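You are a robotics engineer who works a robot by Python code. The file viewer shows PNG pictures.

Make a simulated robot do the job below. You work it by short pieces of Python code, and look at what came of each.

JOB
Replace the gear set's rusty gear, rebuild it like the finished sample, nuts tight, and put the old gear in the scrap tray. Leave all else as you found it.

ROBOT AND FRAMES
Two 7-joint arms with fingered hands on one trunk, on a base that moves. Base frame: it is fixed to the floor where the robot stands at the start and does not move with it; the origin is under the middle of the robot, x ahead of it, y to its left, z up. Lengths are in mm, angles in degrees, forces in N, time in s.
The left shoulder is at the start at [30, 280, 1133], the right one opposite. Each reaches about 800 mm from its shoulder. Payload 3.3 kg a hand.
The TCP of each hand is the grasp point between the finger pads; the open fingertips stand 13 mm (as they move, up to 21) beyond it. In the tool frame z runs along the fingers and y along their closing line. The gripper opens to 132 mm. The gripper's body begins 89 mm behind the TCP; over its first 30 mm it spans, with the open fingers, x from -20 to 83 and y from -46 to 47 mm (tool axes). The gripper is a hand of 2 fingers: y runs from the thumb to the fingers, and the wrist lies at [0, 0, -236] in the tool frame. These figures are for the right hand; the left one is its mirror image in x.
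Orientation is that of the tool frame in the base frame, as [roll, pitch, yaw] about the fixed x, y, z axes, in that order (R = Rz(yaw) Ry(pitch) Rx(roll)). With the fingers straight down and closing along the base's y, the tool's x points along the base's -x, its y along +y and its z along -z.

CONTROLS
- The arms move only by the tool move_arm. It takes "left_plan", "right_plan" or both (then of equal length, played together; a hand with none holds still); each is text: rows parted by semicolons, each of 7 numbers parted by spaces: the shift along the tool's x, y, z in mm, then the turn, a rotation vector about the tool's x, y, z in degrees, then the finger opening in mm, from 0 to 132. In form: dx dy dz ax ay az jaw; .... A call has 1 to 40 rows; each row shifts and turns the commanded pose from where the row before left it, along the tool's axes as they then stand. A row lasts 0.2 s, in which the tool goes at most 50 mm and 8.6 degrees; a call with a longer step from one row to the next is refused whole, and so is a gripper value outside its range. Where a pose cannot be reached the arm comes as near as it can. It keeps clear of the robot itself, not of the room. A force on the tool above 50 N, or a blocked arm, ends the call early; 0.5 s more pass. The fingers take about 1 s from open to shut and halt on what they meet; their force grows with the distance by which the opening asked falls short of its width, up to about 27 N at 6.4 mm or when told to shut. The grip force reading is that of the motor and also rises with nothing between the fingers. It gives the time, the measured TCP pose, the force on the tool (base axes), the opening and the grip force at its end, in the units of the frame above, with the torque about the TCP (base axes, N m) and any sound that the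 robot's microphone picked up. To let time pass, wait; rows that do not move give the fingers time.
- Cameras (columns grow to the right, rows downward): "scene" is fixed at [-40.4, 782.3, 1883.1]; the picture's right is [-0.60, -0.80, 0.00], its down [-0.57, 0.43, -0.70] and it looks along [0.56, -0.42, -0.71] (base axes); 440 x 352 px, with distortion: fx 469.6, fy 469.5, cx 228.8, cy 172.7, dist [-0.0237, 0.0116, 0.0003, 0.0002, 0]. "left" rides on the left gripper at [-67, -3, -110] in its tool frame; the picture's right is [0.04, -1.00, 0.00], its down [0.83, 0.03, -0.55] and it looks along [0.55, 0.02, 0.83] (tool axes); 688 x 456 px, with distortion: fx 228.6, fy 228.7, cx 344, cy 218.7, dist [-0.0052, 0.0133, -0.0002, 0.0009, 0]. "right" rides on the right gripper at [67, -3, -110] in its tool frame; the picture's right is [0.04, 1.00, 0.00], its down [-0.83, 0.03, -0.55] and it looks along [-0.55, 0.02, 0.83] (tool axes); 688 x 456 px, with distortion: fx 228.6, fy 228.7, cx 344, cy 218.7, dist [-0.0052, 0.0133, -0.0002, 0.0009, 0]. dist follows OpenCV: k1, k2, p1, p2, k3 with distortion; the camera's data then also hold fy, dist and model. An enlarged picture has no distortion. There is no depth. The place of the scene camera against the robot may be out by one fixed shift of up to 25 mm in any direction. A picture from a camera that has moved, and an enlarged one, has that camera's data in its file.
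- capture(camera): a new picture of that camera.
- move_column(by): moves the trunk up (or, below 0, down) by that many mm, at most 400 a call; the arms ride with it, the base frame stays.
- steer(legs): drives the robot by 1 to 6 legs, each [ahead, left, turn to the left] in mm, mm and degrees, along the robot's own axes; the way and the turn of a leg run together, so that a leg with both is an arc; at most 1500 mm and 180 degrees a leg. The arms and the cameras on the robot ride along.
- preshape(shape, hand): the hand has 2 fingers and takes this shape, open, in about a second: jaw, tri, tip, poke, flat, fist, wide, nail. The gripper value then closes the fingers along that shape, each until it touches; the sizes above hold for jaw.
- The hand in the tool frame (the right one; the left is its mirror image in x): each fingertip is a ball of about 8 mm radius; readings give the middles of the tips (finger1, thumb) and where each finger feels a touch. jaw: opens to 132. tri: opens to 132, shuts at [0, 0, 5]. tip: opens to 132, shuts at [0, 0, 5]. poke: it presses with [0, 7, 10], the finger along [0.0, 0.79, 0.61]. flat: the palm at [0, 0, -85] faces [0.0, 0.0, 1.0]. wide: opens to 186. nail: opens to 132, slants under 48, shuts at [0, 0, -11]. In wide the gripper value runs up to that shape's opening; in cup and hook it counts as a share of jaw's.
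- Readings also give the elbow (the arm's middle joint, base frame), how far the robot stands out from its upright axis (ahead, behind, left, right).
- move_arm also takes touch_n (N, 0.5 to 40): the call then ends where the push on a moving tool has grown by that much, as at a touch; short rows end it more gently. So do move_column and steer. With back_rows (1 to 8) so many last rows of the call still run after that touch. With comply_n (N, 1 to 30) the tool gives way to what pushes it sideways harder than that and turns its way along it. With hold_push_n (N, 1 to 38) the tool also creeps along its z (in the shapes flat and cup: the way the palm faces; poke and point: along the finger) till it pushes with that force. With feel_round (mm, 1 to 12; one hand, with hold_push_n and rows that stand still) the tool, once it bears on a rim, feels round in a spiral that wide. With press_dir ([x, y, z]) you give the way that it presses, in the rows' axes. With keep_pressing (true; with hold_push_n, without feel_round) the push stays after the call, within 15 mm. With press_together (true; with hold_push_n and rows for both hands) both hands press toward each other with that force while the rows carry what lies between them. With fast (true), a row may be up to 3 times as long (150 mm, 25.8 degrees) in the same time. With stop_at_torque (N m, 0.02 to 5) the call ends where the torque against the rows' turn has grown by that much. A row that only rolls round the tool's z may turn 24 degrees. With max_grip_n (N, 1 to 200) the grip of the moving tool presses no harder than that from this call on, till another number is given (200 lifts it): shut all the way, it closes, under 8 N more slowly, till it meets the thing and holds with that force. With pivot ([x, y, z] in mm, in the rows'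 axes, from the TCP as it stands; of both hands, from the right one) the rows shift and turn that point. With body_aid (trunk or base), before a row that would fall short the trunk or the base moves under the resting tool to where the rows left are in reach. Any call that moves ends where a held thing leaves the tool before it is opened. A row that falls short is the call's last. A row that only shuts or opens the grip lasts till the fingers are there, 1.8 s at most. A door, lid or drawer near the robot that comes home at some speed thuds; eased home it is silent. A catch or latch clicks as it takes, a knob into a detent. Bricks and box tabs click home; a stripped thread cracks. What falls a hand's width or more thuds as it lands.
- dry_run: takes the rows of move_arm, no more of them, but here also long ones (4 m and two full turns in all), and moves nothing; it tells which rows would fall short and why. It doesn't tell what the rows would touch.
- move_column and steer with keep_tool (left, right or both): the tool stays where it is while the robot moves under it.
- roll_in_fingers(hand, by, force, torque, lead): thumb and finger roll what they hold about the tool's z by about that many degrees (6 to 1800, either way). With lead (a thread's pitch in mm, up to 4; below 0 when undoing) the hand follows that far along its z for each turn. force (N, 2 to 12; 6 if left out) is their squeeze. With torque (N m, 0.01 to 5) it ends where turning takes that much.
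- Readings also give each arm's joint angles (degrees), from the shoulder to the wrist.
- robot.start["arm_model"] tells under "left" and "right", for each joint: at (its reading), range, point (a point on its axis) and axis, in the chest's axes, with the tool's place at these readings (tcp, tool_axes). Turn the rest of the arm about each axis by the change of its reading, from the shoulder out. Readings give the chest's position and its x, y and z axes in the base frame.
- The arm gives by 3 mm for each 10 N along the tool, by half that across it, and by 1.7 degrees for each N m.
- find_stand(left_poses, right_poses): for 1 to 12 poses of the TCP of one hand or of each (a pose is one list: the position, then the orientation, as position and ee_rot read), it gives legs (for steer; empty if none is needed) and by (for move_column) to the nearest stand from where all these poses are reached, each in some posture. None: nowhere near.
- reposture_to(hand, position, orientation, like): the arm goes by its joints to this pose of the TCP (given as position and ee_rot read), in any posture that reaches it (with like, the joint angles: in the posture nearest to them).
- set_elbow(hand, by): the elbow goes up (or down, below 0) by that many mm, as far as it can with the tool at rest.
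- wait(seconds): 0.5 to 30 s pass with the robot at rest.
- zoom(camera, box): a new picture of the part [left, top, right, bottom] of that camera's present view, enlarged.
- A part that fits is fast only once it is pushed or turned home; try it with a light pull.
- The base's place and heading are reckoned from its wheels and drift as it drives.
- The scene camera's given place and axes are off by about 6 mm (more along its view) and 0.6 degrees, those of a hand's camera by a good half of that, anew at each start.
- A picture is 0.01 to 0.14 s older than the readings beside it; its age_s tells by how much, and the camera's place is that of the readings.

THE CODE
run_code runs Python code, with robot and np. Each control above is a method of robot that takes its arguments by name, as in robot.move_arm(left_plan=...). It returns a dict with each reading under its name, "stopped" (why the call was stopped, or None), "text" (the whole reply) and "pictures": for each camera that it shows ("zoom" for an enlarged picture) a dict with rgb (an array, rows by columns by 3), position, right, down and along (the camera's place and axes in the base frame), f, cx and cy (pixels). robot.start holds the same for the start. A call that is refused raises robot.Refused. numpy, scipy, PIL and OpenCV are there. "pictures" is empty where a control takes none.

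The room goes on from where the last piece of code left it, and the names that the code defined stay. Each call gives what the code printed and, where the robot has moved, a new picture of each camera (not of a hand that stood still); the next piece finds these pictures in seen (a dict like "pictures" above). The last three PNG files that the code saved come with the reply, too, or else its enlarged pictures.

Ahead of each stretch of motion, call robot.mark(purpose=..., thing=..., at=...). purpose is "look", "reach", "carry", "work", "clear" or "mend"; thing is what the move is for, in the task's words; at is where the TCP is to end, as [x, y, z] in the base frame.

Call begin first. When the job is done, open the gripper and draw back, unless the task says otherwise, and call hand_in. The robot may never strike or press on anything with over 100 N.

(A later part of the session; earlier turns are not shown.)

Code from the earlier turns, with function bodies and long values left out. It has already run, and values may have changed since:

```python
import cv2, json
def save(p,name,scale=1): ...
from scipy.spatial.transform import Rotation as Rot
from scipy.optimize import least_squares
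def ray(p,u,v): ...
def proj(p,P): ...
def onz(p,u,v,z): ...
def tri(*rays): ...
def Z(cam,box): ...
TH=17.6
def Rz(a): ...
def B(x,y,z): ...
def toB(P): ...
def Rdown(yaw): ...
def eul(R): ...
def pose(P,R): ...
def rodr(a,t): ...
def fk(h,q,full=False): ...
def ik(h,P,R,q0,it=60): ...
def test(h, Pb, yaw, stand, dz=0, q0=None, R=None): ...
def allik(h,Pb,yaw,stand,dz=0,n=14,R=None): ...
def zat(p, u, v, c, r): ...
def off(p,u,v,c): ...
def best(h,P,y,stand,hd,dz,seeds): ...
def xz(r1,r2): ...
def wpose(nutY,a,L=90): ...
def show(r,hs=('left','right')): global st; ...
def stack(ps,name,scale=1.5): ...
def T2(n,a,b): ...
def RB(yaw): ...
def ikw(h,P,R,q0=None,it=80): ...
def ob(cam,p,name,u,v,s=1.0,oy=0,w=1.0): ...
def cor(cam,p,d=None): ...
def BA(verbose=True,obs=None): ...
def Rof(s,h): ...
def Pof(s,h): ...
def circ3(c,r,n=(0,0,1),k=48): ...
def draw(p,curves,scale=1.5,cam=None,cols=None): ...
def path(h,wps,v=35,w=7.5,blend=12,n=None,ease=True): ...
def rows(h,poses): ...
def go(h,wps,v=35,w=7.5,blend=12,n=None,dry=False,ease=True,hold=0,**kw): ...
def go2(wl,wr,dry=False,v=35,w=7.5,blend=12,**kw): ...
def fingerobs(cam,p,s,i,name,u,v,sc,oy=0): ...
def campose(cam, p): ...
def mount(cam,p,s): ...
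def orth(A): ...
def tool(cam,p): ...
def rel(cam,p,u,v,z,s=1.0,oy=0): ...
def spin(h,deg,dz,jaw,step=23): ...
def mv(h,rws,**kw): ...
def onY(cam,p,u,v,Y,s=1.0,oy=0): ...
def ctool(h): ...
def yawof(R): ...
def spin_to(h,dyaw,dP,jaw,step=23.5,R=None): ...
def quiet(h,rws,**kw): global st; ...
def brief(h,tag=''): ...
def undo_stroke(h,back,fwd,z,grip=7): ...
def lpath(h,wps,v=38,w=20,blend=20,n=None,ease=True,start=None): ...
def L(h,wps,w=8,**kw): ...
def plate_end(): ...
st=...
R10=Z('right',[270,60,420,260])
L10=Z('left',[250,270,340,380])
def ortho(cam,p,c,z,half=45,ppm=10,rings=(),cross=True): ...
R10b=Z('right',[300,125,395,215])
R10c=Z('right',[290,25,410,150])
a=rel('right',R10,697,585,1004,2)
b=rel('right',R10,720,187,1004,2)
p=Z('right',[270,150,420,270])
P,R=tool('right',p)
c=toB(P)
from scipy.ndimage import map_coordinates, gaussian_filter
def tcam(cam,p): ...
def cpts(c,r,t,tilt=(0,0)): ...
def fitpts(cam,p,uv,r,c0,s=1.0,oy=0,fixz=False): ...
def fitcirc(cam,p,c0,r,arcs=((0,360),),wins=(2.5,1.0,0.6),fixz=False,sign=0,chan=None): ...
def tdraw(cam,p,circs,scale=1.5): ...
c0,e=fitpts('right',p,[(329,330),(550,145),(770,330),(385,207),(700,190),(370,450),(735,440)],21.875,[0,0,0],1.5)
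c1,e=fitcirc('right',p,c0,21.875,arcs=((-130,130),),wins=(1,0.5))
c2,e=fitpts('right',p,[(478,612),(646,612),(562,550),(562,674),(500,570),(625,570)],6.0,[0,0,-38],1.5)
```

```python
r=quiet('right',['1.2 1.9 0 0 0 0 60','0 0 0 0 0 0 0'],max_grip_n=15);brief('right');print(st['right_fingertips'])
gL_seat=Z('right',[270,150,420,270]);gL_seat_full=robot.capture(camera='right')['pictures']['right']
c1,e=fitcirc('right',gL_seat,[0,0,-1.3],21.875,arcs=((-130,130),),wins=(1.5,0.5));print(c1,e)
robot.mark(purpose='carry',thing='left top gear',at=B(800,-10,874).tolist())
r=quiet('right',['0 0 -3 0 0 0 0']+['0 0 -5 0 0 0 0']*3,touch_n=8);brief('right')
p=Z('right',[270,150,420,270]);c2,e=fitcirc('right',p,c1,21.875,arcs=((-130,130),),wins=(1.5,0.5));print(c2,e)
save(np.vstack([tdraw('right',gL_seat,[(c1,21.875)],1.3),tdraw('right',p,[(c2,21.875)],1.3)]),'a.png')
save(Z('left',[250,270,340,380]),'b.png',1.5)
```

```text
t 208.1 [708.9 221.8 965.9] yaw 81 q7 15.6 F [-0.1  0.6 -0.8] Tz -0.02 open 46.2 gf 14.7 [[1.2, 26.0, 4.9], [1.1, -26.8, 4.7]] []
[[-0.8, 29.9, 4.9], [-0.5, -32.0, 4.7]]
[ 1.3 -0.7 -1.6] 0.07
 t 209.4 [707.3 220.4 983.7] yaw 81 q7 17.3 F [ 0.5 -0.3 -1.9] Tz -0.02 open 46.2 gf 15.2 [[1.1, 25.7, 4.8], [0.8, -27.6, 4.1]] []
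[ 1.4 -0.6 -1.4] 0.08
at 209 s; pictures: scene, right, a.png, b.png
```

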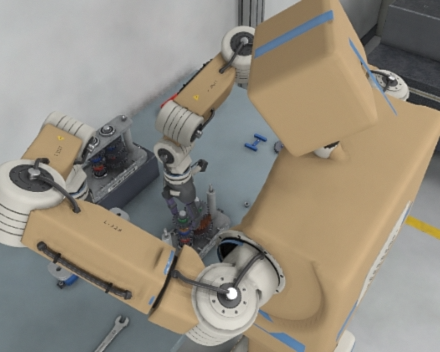

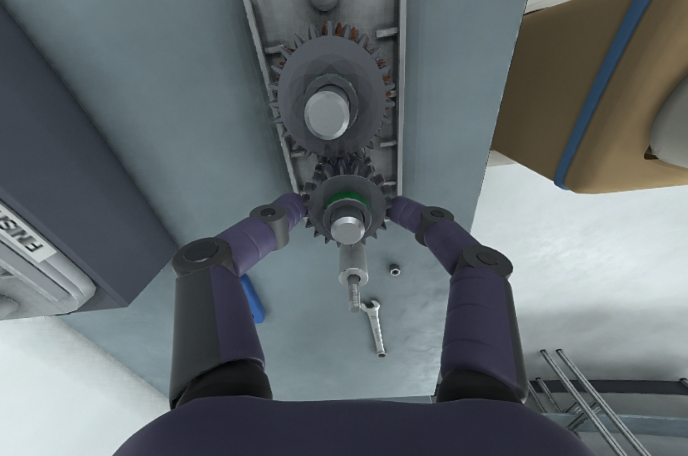

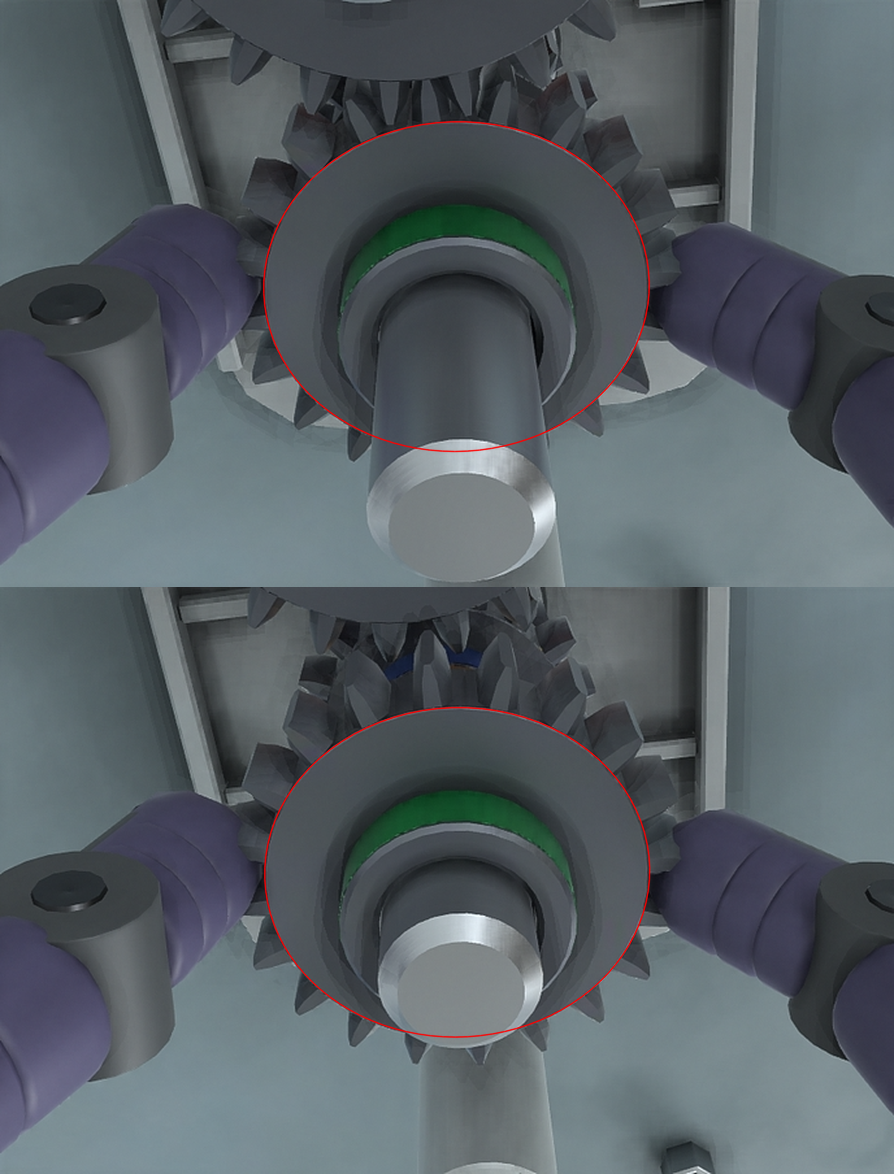

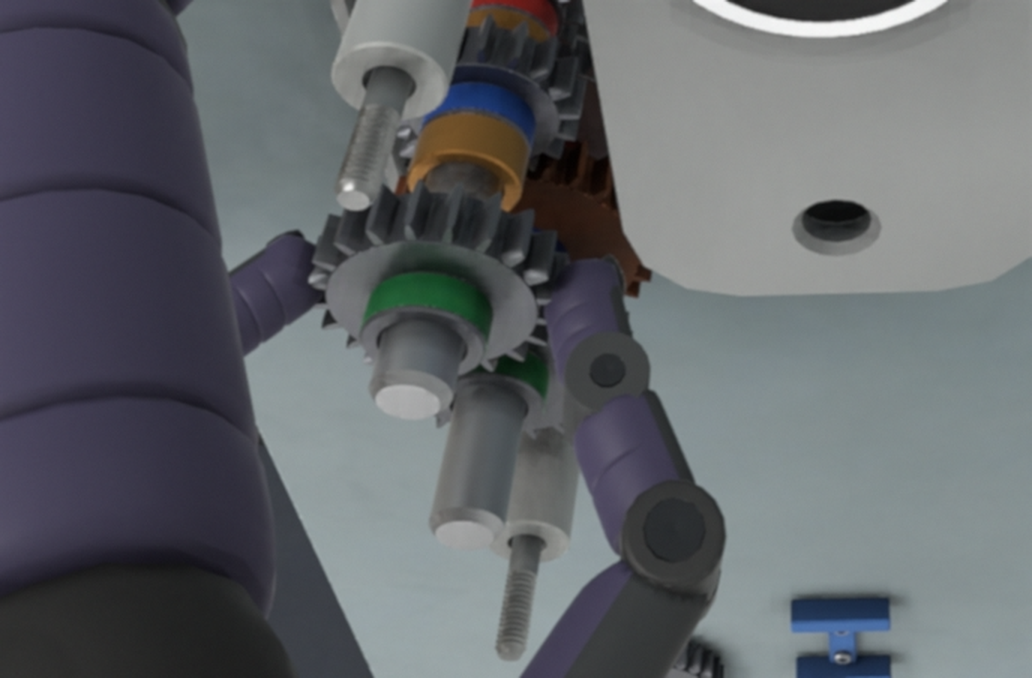

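```python
r=quiet('right',['0 0 -6 0 0 0 0']*6,touch_n=8);brief('right')
gL_up=Z('right',[270,150,420,270]);gL_upL=Z('left',[250,270,340,380]);gL_up_full=robot.capture(camera='right')['pictures']['right']
c2,e=fitcirc('right',gL_up,c1,21.875,wins=(1.5,0.5));print(c2,e)
save(tdraw('right',gL_up,[(c2,21.875)],1.3),'a.png')
if not r['stopped']:
    r=L('right',[(712,215,1034,82,0),(770,40,1034,86,0),(800,-95,940,90,0),(800,-95,884,90,0)],v=[16,38,38,25],blend=25)
    r=L('right',[(800,-95,866,90,0)],v=4,ease=False,touch_n=3.5)
    p=Z('right',[270,150,420,270]);save(p,'b.png');print(plate_end()[0])
```

```text
t 211.2 [ 706.3  224.1 1017.8] yaw 81 q7 17.4 F [ 0.4  0.5 -1.5] Tz -0.01 open 46.2 gf 15.5 [[0.6, 25.5, 5.0], [1.3, -27.7, 4.2]] []
[ 1.3 -0.6 -1.3] 0.09
 t 215.4 [802.5 -96.  886.4] yaw 90 q7 -36.7 F [ 0.1 -0.8 -1.7] Tz -0.01 open 46.2 gf 14.6 [[-0.6, 25.9, 5.4], [0.7, -26.6, 3.3]] []
STOP stopped in row 6 (right hand): the force on the tool changed by as much as was asked; the commanded pose now lies on the row's line, as far along as the tool got
 t 217.0 [801.7 -95.9 873. ] yaw 90 q7 -37.1 F [ 0.1  0.3 -1.3] Tz -0.02 open 46.6 gf 14.6 [[0.9, 26.4, 4.9], [0.0, -27.7, 4.5]] []
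321
at 217 s; pictures: scene, right, a.png, b.png
```

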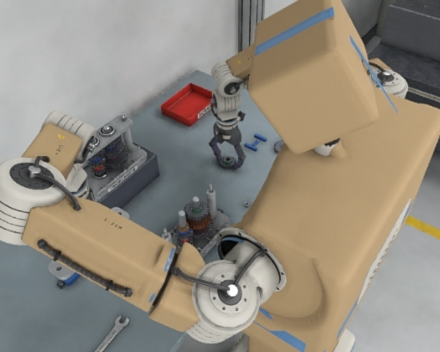

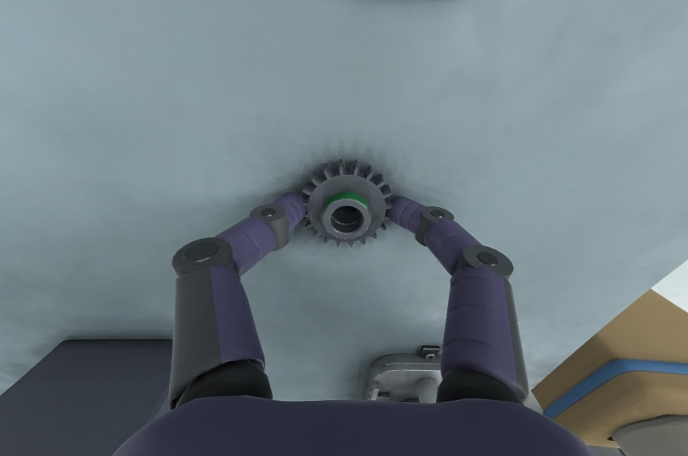

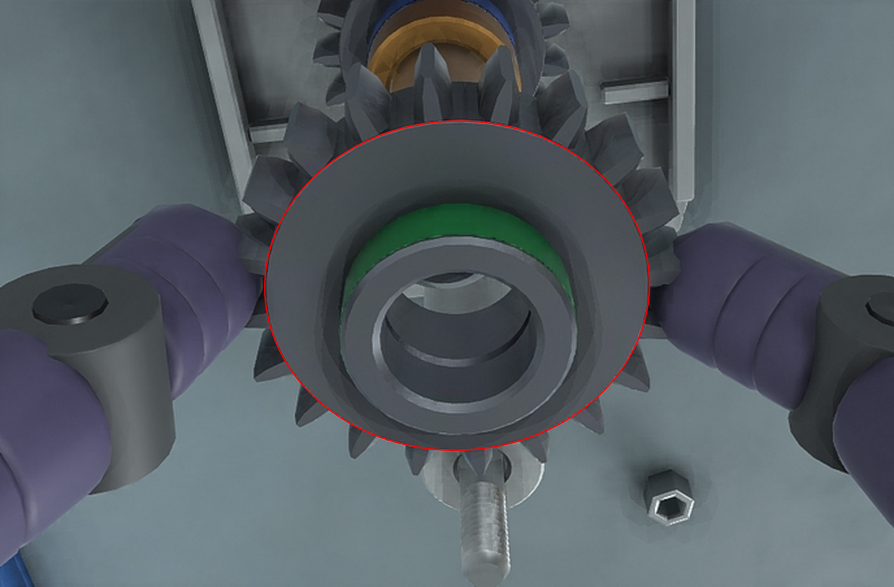

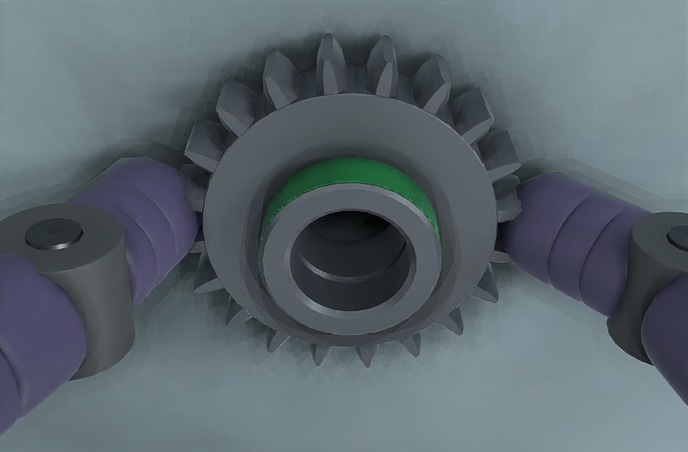

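```python
robot.mark(purpose='clear',thing='left top gear',at=B(800,-95,915).tolist())
r=quiet('right',['0 0 -0.7 0 0 0 68'])
p=Z('right',[270,150,420,270]);c,e=fitcirc('right',p,[1,-0.5,1],21.875,wins=(3,1,0.5));P,R=tool('right',p);GL_PARK=toB(P+R@c);print(c,e,GL_PARK)
im1=tdraw('right',p,[(c,21.875)],1.2)
robot.mark(purpose='reach',thing='right top gear',at=B(710,168,967).tolist())
r=L('right',[(None,None,920,90,72),(770,30,1032,90,78),(710,168,1032,90,78),(710,168,1000,90,78),(710,168,967,90,76)],v=[25,38,35,22,14],blend=16)
p=Z('right',[260,140,430,280]);c,e=fitcirc('right',p,[0,0,0],26.875,arcs=((-130,130),),wins=(4,2,1,0.5));print(c,e,st['right_fingertips'])
save(np.vstack([im1,tdraw('right',p,[(c,26.875)],1.2)]),'a.png')
```

```text
[ 1.2 -1.3  0.4] 0.08 [801.5 -96.4 873.6]
 t 221.9 [709.6 167.4 970.1] yaw 90 q7 7.7 F [-0.4  0.   0.4] Tz 0.02 open 77.1 gf 0.1 None []
[ 0.4 -0.2  2.5] 0.07 [[0.6, 46.0, 4.8], [0.2, -47.1, 4.6]]
at 222 s; pictures: scene, right, a.png
```

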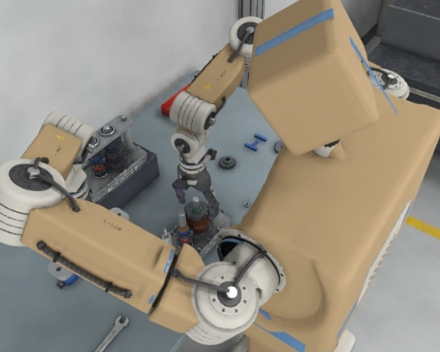

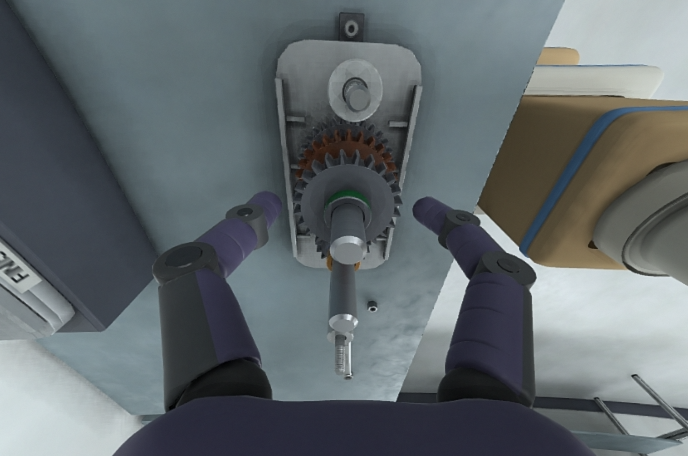

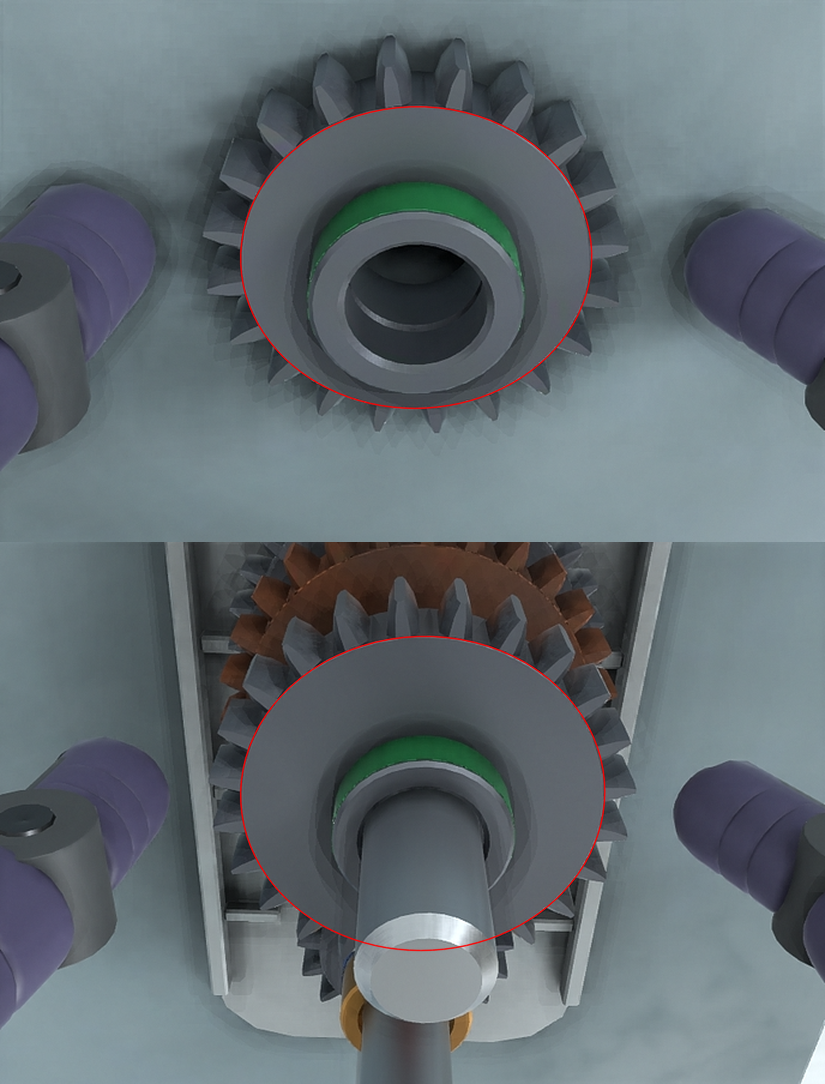

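```python
r=quiet('right',['0.3 0.2 3 0 0 0 70','0 0 0 0 0 0 0'],max_grip_n=15);brief('right')
gR_seat=Z('right',[260,140,430,280]);c1,e=fitcirc('right',gR_seat,[0,0,0],26.875,arcs=((-130,130),),wins=(2,1,0.5));print(c1,e)
robot.mark(purpose='carry',thing='right top gear',at=B(800,-10,874).tolist())
r=quiet('right',['0 0 -3 0 0 0 0']+['0 0 -5 0 0 0 0']*10,touch_n=8);brief('right')
gR_up=Z('right',[260,140,430,280]);gR_upL=Z('left',[250,290,340,390]);c2,e=fitcirc('right',gR_up,c1,26.875,wins=(1.5,0.5));print(c2,e)
save(np.vstack([tdraw('right',gR_seat,[(c1,26.875)],1.2),tdraw('right',gR_up,[(c2,26.875)],1.2)]),'a.png');save(gR_upL,'c.png',1.5)
if not r['stopped'] and np.linalg.norm(c2-c1)<2:
    r=L('right',[(714,160,1035,90,0),(775,40,1032,90,0),(800,-10,960,90,0),(800,-10,884,90,0)],v=[16,38,38,25],blend=25)
    r=L('right',[(800,-10,866,90,0)],v=4,ease=False,touch_n=3.5)
    p=Z('right',[260,140,430,280]);save(p,'b.png');print(plate_end()[0])
```

```text
t 224.2 [709.7 165.1 966.4] yaw 90 q7 7.6 F [0.2 1.8 0.3] Tz 0.01 open 56.1 gf 14.9 [[0.5, 32.3, 5.8], [0.5, -32.2, 4.6]] []
[ 1.1  0.  -0.7] 0.08
 t 226.9 [ 711.4  167.  1020.1] yaw 90 q7 8.9 F [ 0.  -0.5 -2.1] Tz -0.03 open 56.2 gf 15.4 [[0.2, 32.2, 5.0], [1.5, -32.2, 5.5]] []
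[ 1.   0.1 -0.1] 0.09
 t 230.5 [798.6  -9.3 880.5] yaw 90 q7 -26.2 F [ 0.2  0.4 -3. ] Tz 0.03 open 56.1 gf 15.0 [[0.1, 31.9, 4.5], [0.5, -31.8, 5.6]] []
STOP stopped in row 4 (right hand): the force on the tool changed by as much as was asked; the commanded pose now lies on the row's line, as far along as the tool got
 t 231.7 [799.7 -11.3 874.2] yaw 90 q7 -27.1 F [ 0.2 -0.6 -1.2] Tz -0.01 open 56.1 gf 15.0 [[-0.1, 31.6, 6.7], [-0.1, -31.8, 4.9]] []
317
at 232 s; pictures: scene, right, a.png, c.png, b.png
```

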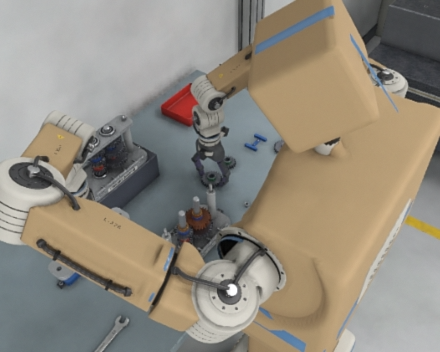

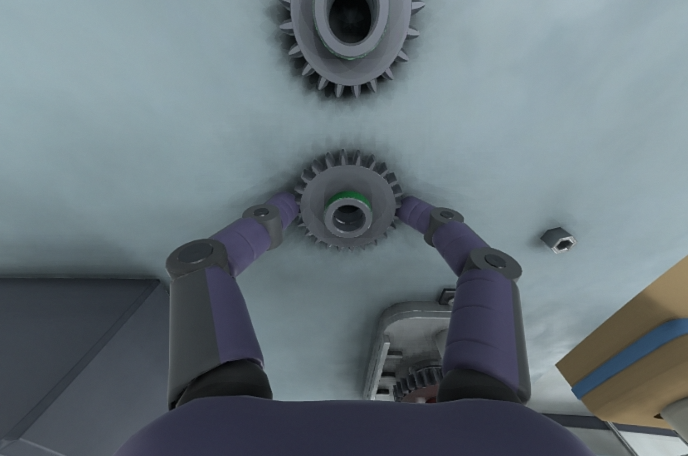

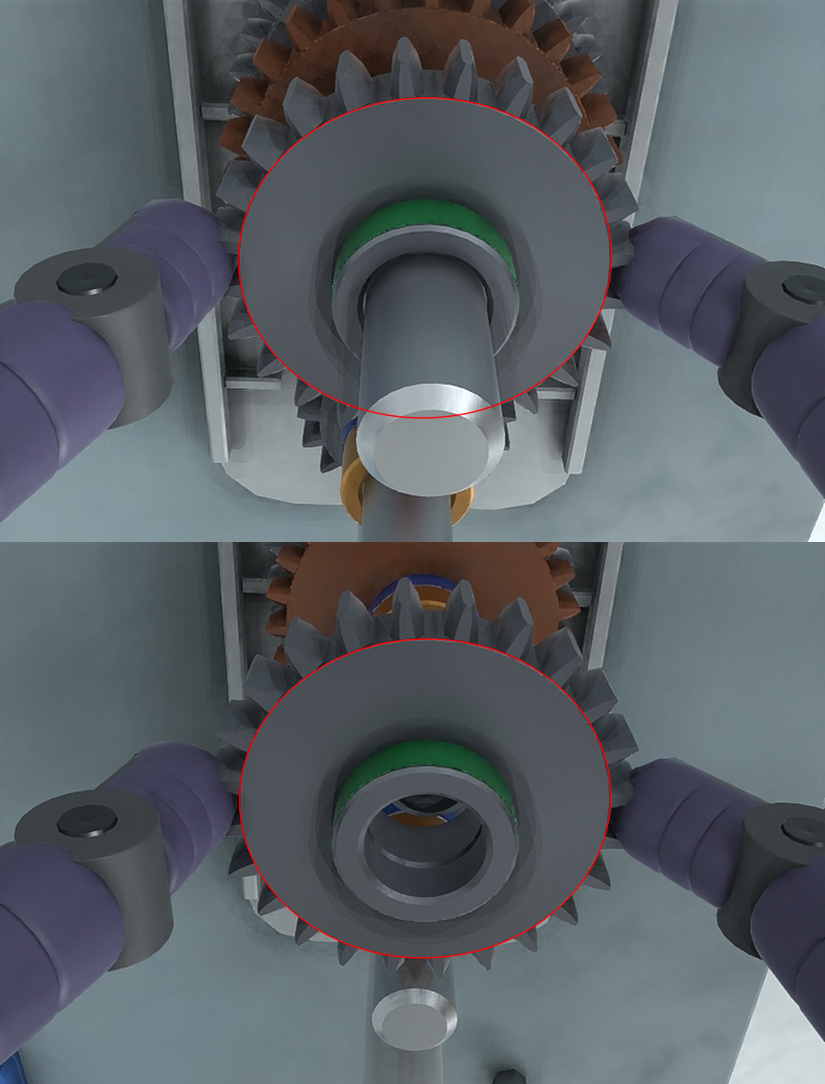

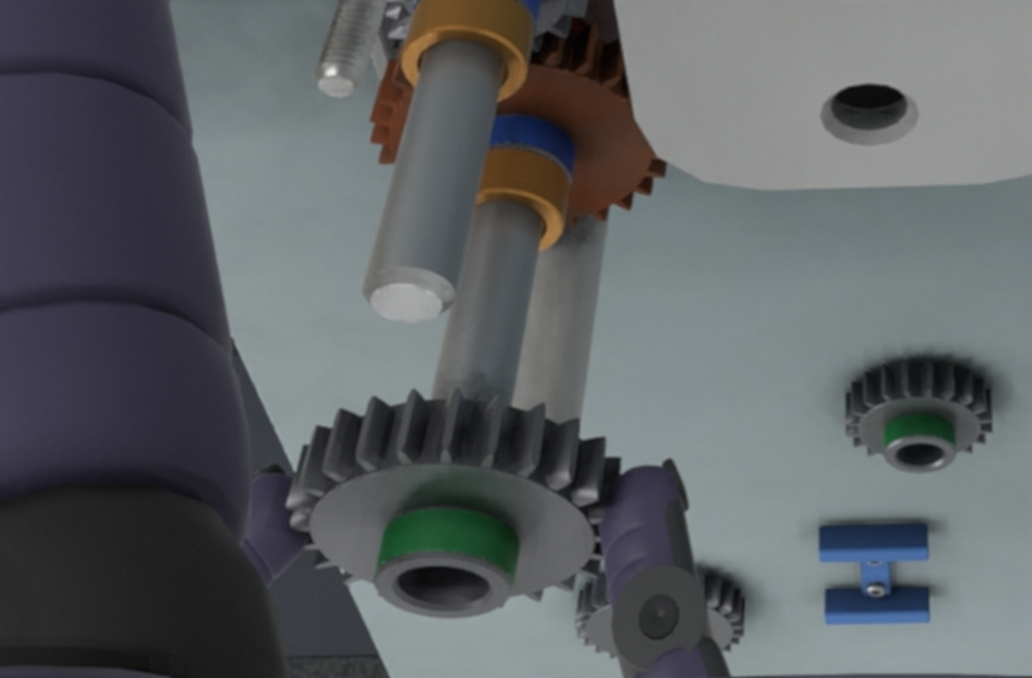

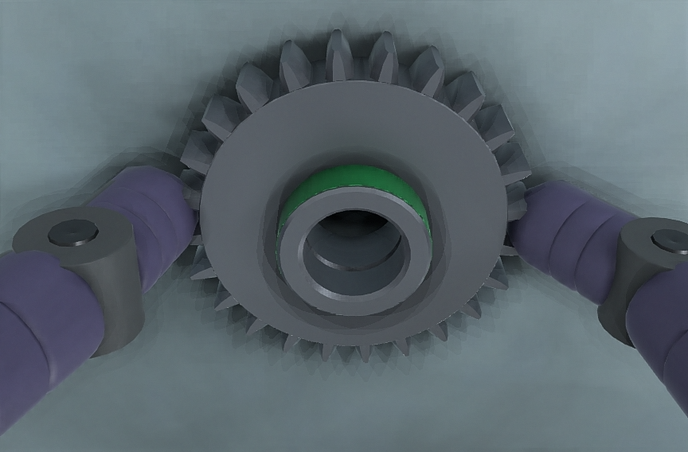

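```python
robot.mark(purpose='clear',thing='right top gear',at=B(800,-10,915).tolist())
r=quiet('right',['0 0 -0.7 0 0 0 76'])
p=Z('right',[260,140,430,280]);c,e=fitcirc('right',p,[1,0,1],26.875,wins=(3,1,0.5));P,R=tool('right',p);GR_PARK=toB(P+R@c);print(c,e,GR_PARK)
im1=tdraw('right',p,[(c,26.875)],1.2)
robot.mark(purpose='reach',thing='brass spacer',at=B(710,167.5,956).tolist())
r=L('right',[(None,None,920,90,72),(775,40,1032,90,56),(710,167.5,1032,90,40),(710,167.5,1000,90,38),(710,167.5,956,90,36)],v=[25,38,35,22,16],blend=16)
p=Z('right',[290,160,410,260]);print(st['right_fingertips'])
save(np.vstack([im1,tdraw('right',p,[([0,0,1],12.5)],1.2)]),'a.png');save(p,'b.png',1.5)
```

```text
[ 1.4 -0.4  1.1] 0.09 [799.6 -12.2 874.5]
 t 236.7 [709.9 167.1 955.8] yaw 90 q7 7.2 F [ 0.5 -0.6  0.1] Tz 0.01 open 36.4 gf 0.0 None []
[[0.1, 25.6, 5.6], [0.0, -26.2, 4.7]]
at 237 s; pictures: scene, right, a.png, b.png
```

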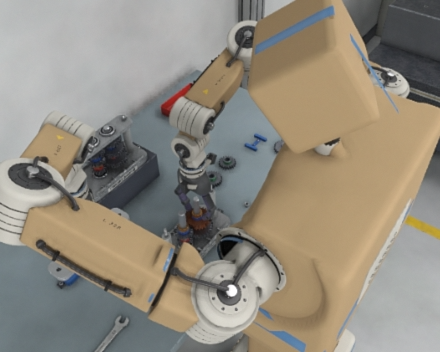

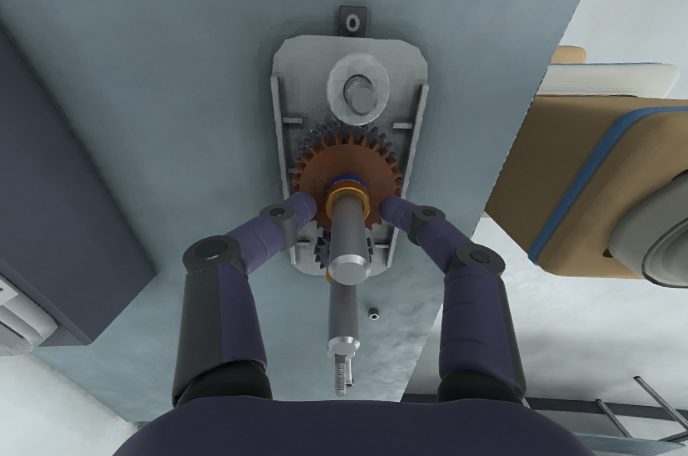

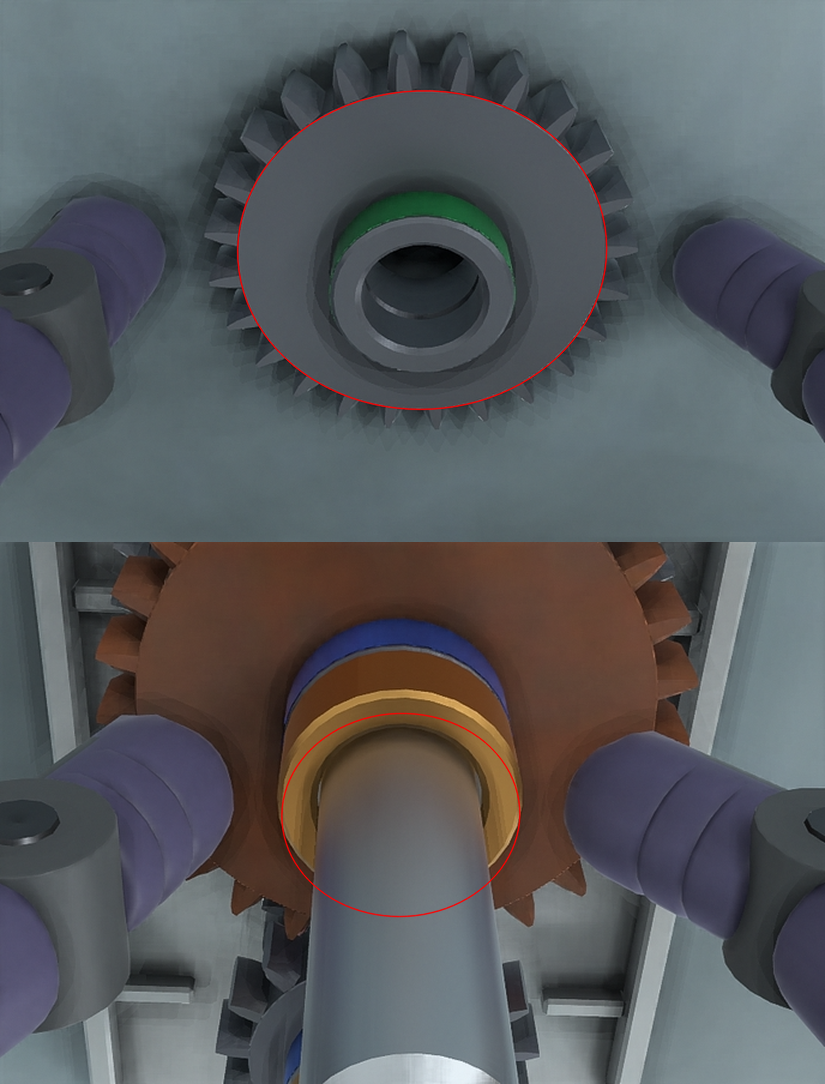

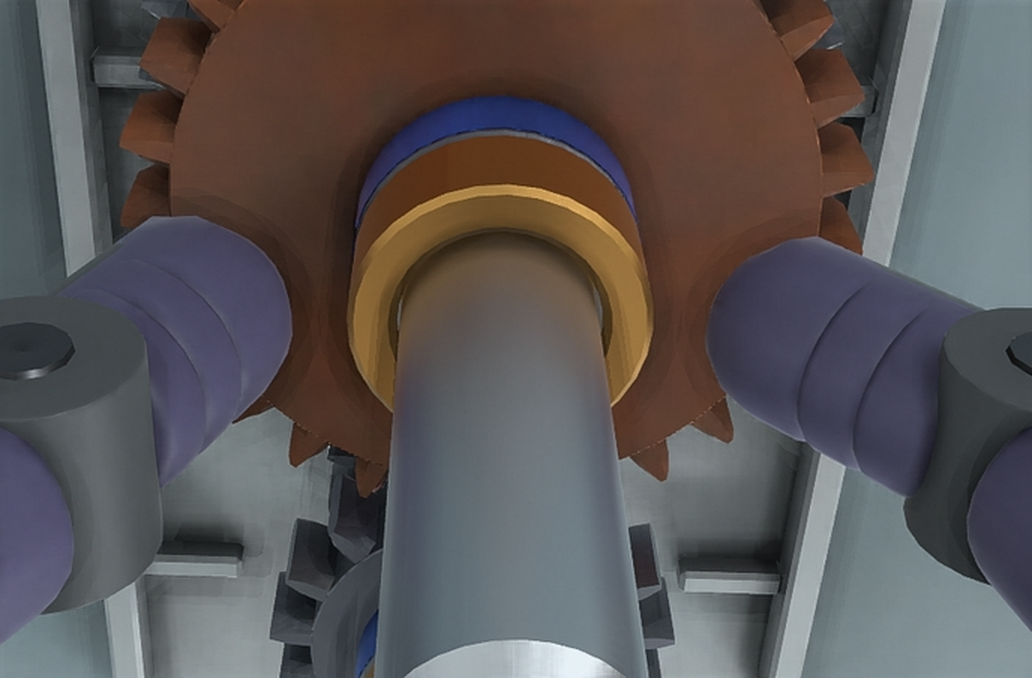

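```python
p2=Z('right',[270,120,430,260])
c0,e=fitpts('right',p,[(171,190),(820,170),(215,30),(775,20),(300,425),(700,420)],31.875,[0,0,20],1.5);print(c0,e)
c,e=fitcirc('right',p2,c0,31.875,arcs=((-75,75),(120,150),(-150,-120)),wins=(1.5,0.5));print(c,e)
cs,e=fitpts('right',p,[(348,315),(653,310),(503,184),(385,230),(620,232),(375,390),(635,380)],12.5,[0,0,1],1.5);print(cs,e)
cs2,e=fitpts('right',p,[(348,315),(653,310),(503,184),(385,230),(620,232),(375,390),(635,380)],12.5,[0,0,c[2]-20],1.5,fixz=True);print(cs2,e)
P,R=tool('right',p2)
save(ortho('right',p2,toB(P+R@c),(P+R@c)[2],45,10,(31.875,37.5)),'a.png');print(toB(P+R@c))
```

```text
[-0.6  0.1 25.7] [-0.3 -0.5  0.2  0.2 -0.   0.3]
[-0.9 -0.  26.1] 0.1
[ 3.5 -0.2 -0.9] [ 0.  -0.1 -0.   0.1 -0.  -0.1  0.1]
[-0.2  0.2  6.1] [0.8 0.7 0.3 0.6 0.5 1.  1.1]
[709.9 167.8 929.7]
at 237 s; pictures: a.png
```

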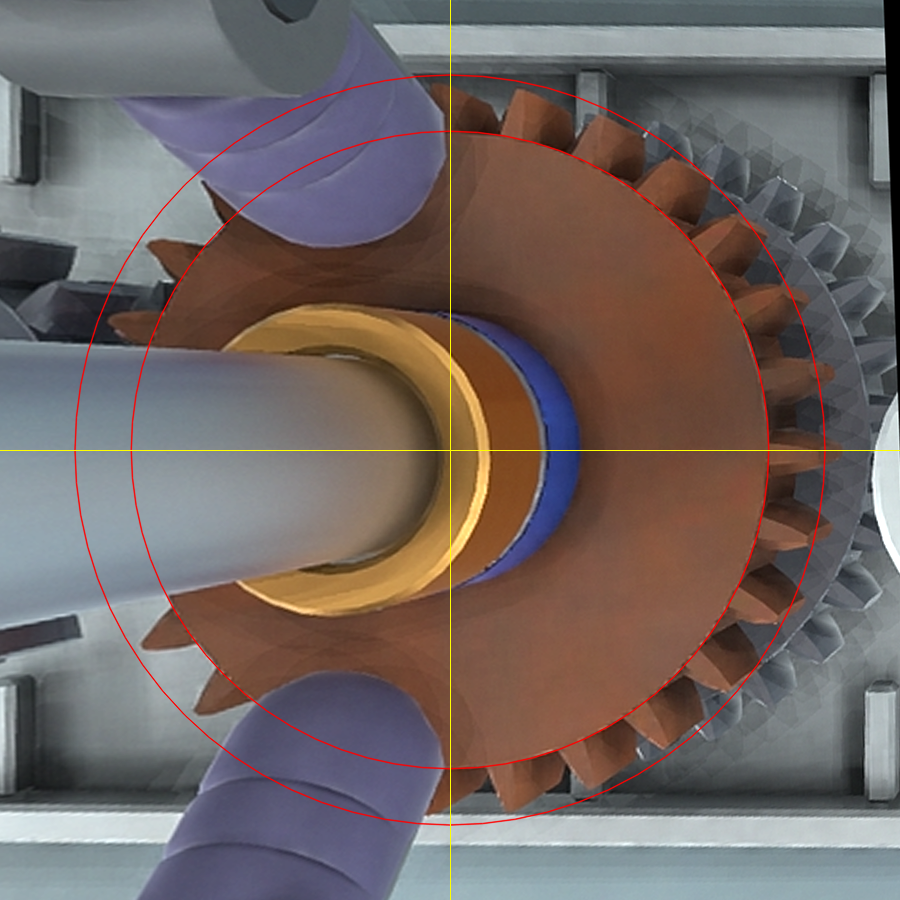

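```python
c,e=fitcirc('right',p2,[1.8,0,20.8],30.625,arcs=((-75,75),(120,150),(-150,-120)),wins=(1.5,0.5));print(c,e)
r=quiet('right',['2.2 0.2 0 0 0 0 32','0 0 0 0 0 0 0'],max_grip_n=6);brief('right')
sp_seat=Z('right',[290,160,410,260])
robot.mark(purpose='carry',thing='brass spacer',at=B(680,-55,874).tolist())
r=quiet('right',['0 0 -3 0 0 0 0']+['0 0 -5 0 0 0 0']*3,touch_n=4);brief('right')
p=Z('right',[290,160,410,260]);stack([sp_seat,p],'a.png',1.2);save(Z('left',[250,290,340,390]),'b.png',1.3)
```

```text
[ 1.9 -0.2 20.7] 0.07
 t 238.0 [709.  165.6 955.4] yaw 90 q7 7.3 F [ 1.7  0.2 -0.6] Tz -0.01 open 21.4 gf 5.7 [[-0.9, 12.8, 5.9], [-1.1, -13.0, 4.6]] []
 t 239.3 [710.3 166.  974.5] yaw 90 q7 7.7 F [ 0.4 -0.2  0.2] Tz -0.01 open 19.9 gf 5.7 [[-0.2, 13.1, 4.6], [-1.1, -11.6, 4.9]] []
at 239 s; pictures: scene, right, a.png, b.png
```

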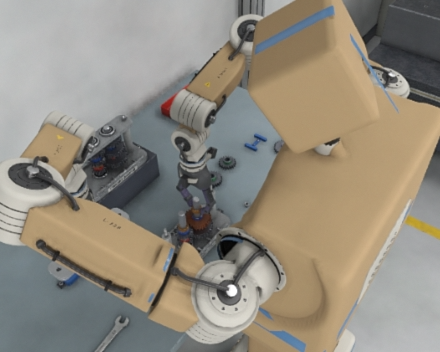

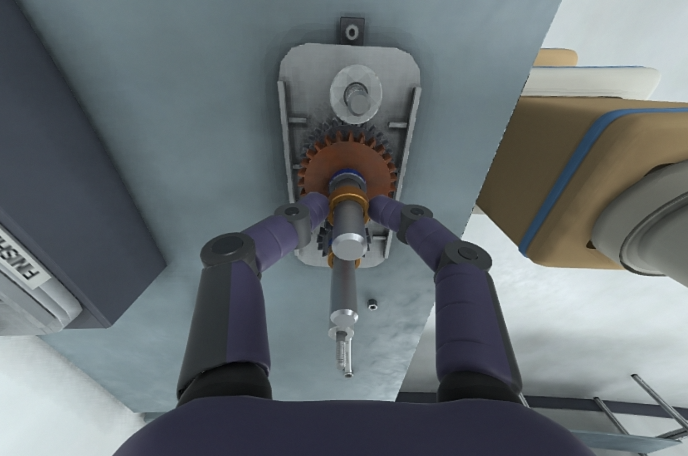

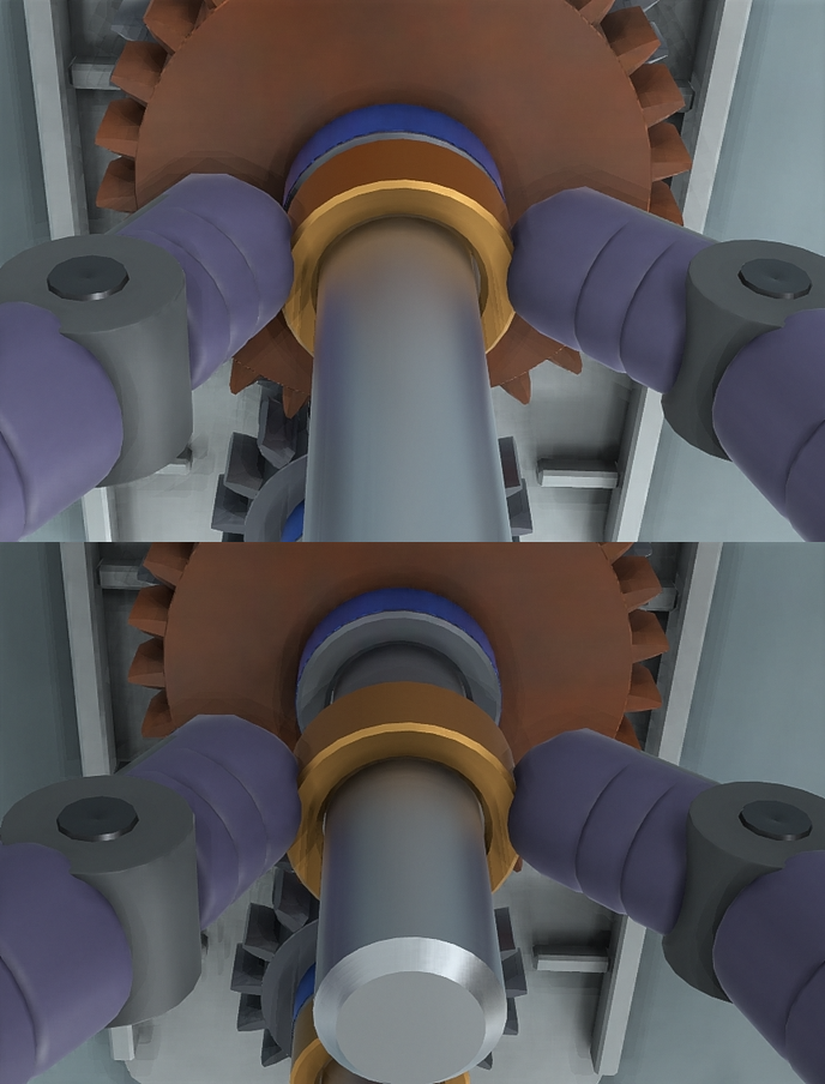

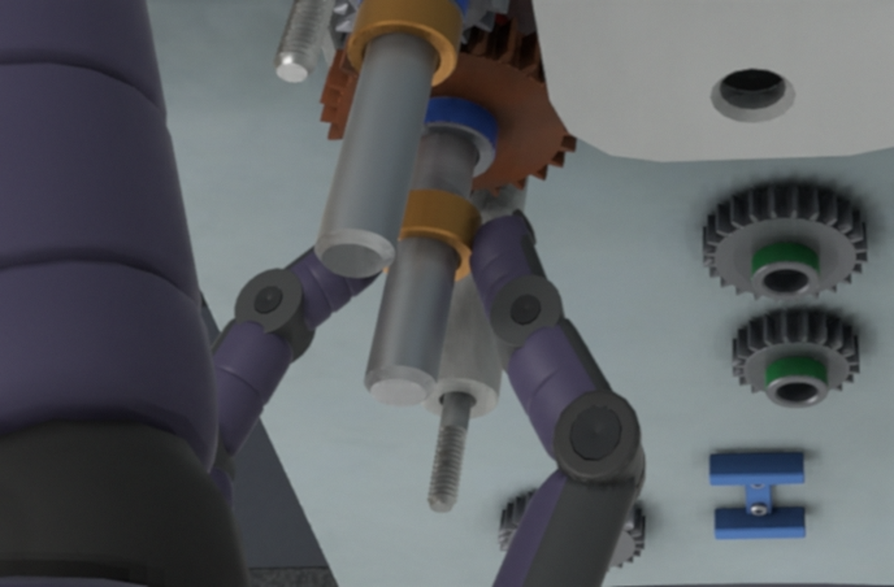

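```python
r=quiet('right',['0 0 -5 0 0 0 0']*9+['0 0 -3 0 0 0 0'],touch_n=4);brief('right')
sp_up=Z('right',[290,160,410,260]);sp_upL=Z('left',[250,290,340,390])
save(sp_up,'a.png',1.3)
if not r['stopped']:
    r=L('right',[(710,160,1035,90,0),(700,40,1032,90,0),(690,-50,960,90,0),(690,-50,884,90,0)],v=[16,38,38,25],blend=25)
    r=L('right',[(690,-50,866,90,0)],v=4,ease=False,touch_n=2.5)
    p=Z('right',[290,160,410,260]);save(p,'b.png');print(plate_end()[0])
```

```text
t 241.8 [ 709.6  166.7 1022.2] yaw 90 q7 8.7 F [ 0.1 -0.6 -0.2] Tz 0.0 open 19.9 gf 5.6 [[-1.4, 12.6, 4.5], [-1.2, -11.8, 4.4]] []
 t 245.2 [688.3 -51.4 882.9] yaw 90 q7 -15.7 F [-0.1  0.1 -0.1] Tz 0.02 open 19.8 gf 5.9 [[-0.1, 13.2, 5.3], [-0.8, -13.4, 5.2]] []
STOP stopped in row 5 (right hand): the force on the tool changed by as much as was asked; the commanded pose now lies on the row's line, as far along as the tool got
 t 246.7 [691.9 -49.7 873.8] yaw 90 q7 -17.0 F [-0.2  0.1  0.1] Tz -0.02 open 21.1 gf 6.3 [[-1.6, 13.7, 5.3], [-0.7, -12.5, 5.0]] []
316
at 247 s; pictures: scene, right, a.png, b.png
```

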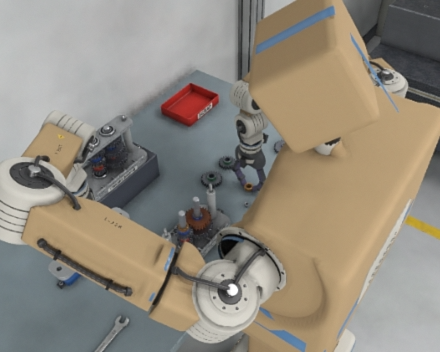

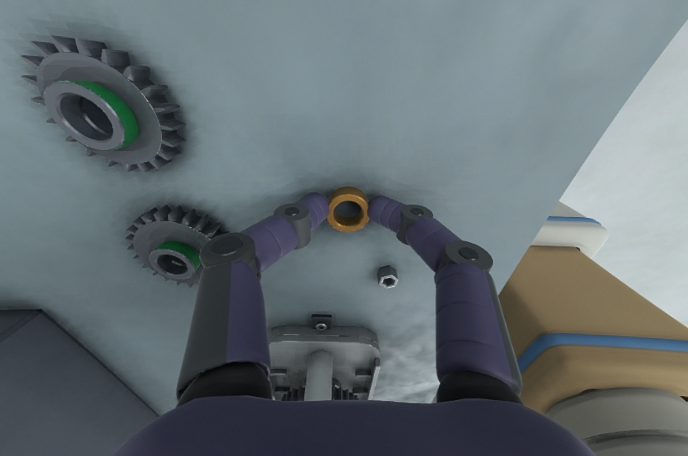

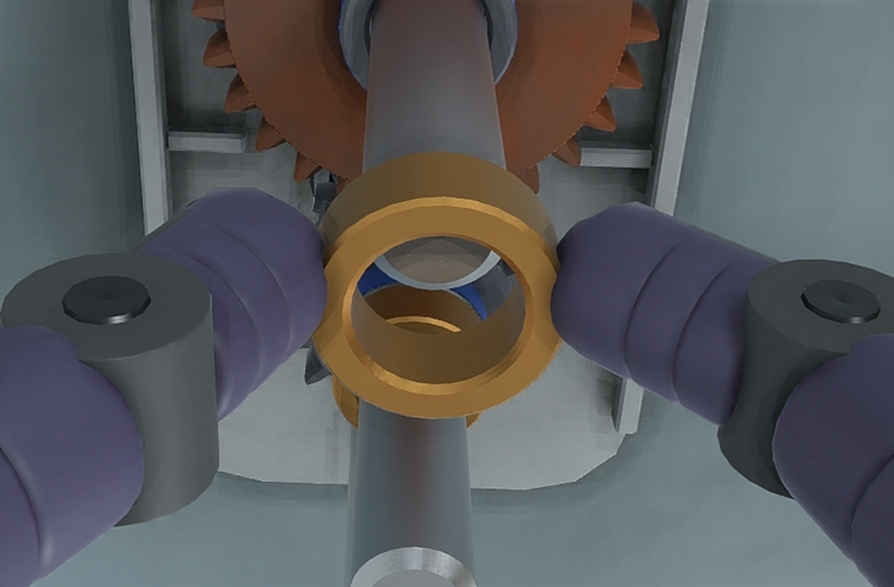

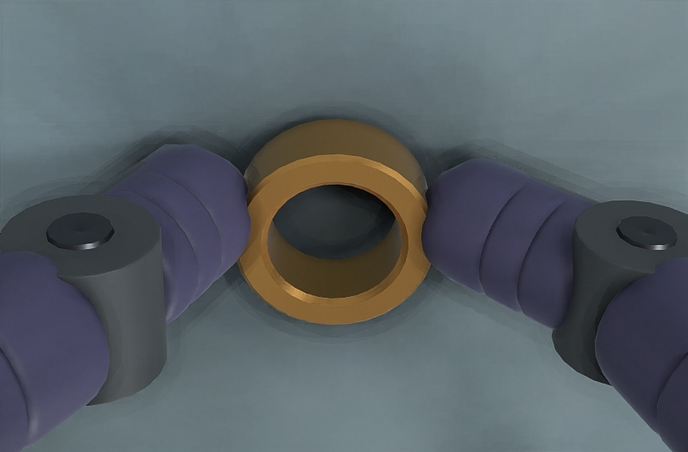

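```python
robot.mark(purpose='clear',thing='brass spacer',at=B(690,-50,915).tolist())
r=quiet('right',['0 0 -0.7 0 0 0 36'])
p=Z('right',[290,160,410,260]);c,e=fitcirc('right',p,[1,0,2],12.5,arcs=((60,300),),wins=(3,1,0.5),fixz=True,chan=(1,0,-1));P,R=tool('right',p);SP_PARK=toB(P+R@c);print(c,e,SP_PARK)
im1=tdraw('right',p,[(c,12.5)],1.2)
robot.mark(purpose='reach',thing='rusty gear',at=B(710,165.5,935).tolist())
r=L('right',[(None,None,920,90,44),(700,40,1032,90,72),(710,165.5,1032,90,86),(710,165.5,1000,90,86),(710,165.5,936,90,84)],v=[25,38,35,22,18],blend=16)
p=Z('right',[255,130,440,290]);c,e=fitcirc('right',p,[-2,0,1],30.625,arcs=((-130,130),),wins=(4,2,1,0.5));print(c,e,st['right_fingertips'])
save(np.vstack([im1,tdraw('right',p,[(c,30.625)],1.2)]),'a.png')
P,R=tool('right',p);save(ortho('right',p,toB(P+R@c),(P+R@c)[2],50,9,(30.625,36.25)),'b.png')
```

```text
[-1.4  0.1  2. ] 0.05 [692.8 -47.7 873.7]
 t 252.0 [707.8 165.5 936.4] yaw 90 q7 6.9 F [0.2 0.4 0.1] Tz 0.01 open 85.3 gf 0.1 None []
[-0.8 -2.   0.4] 0.1 [[-0.2, 50.2, 5.0], [0.3, -49.9, 5.4]]
at 252 s; pictures: scene, right, a.png, b.png
```

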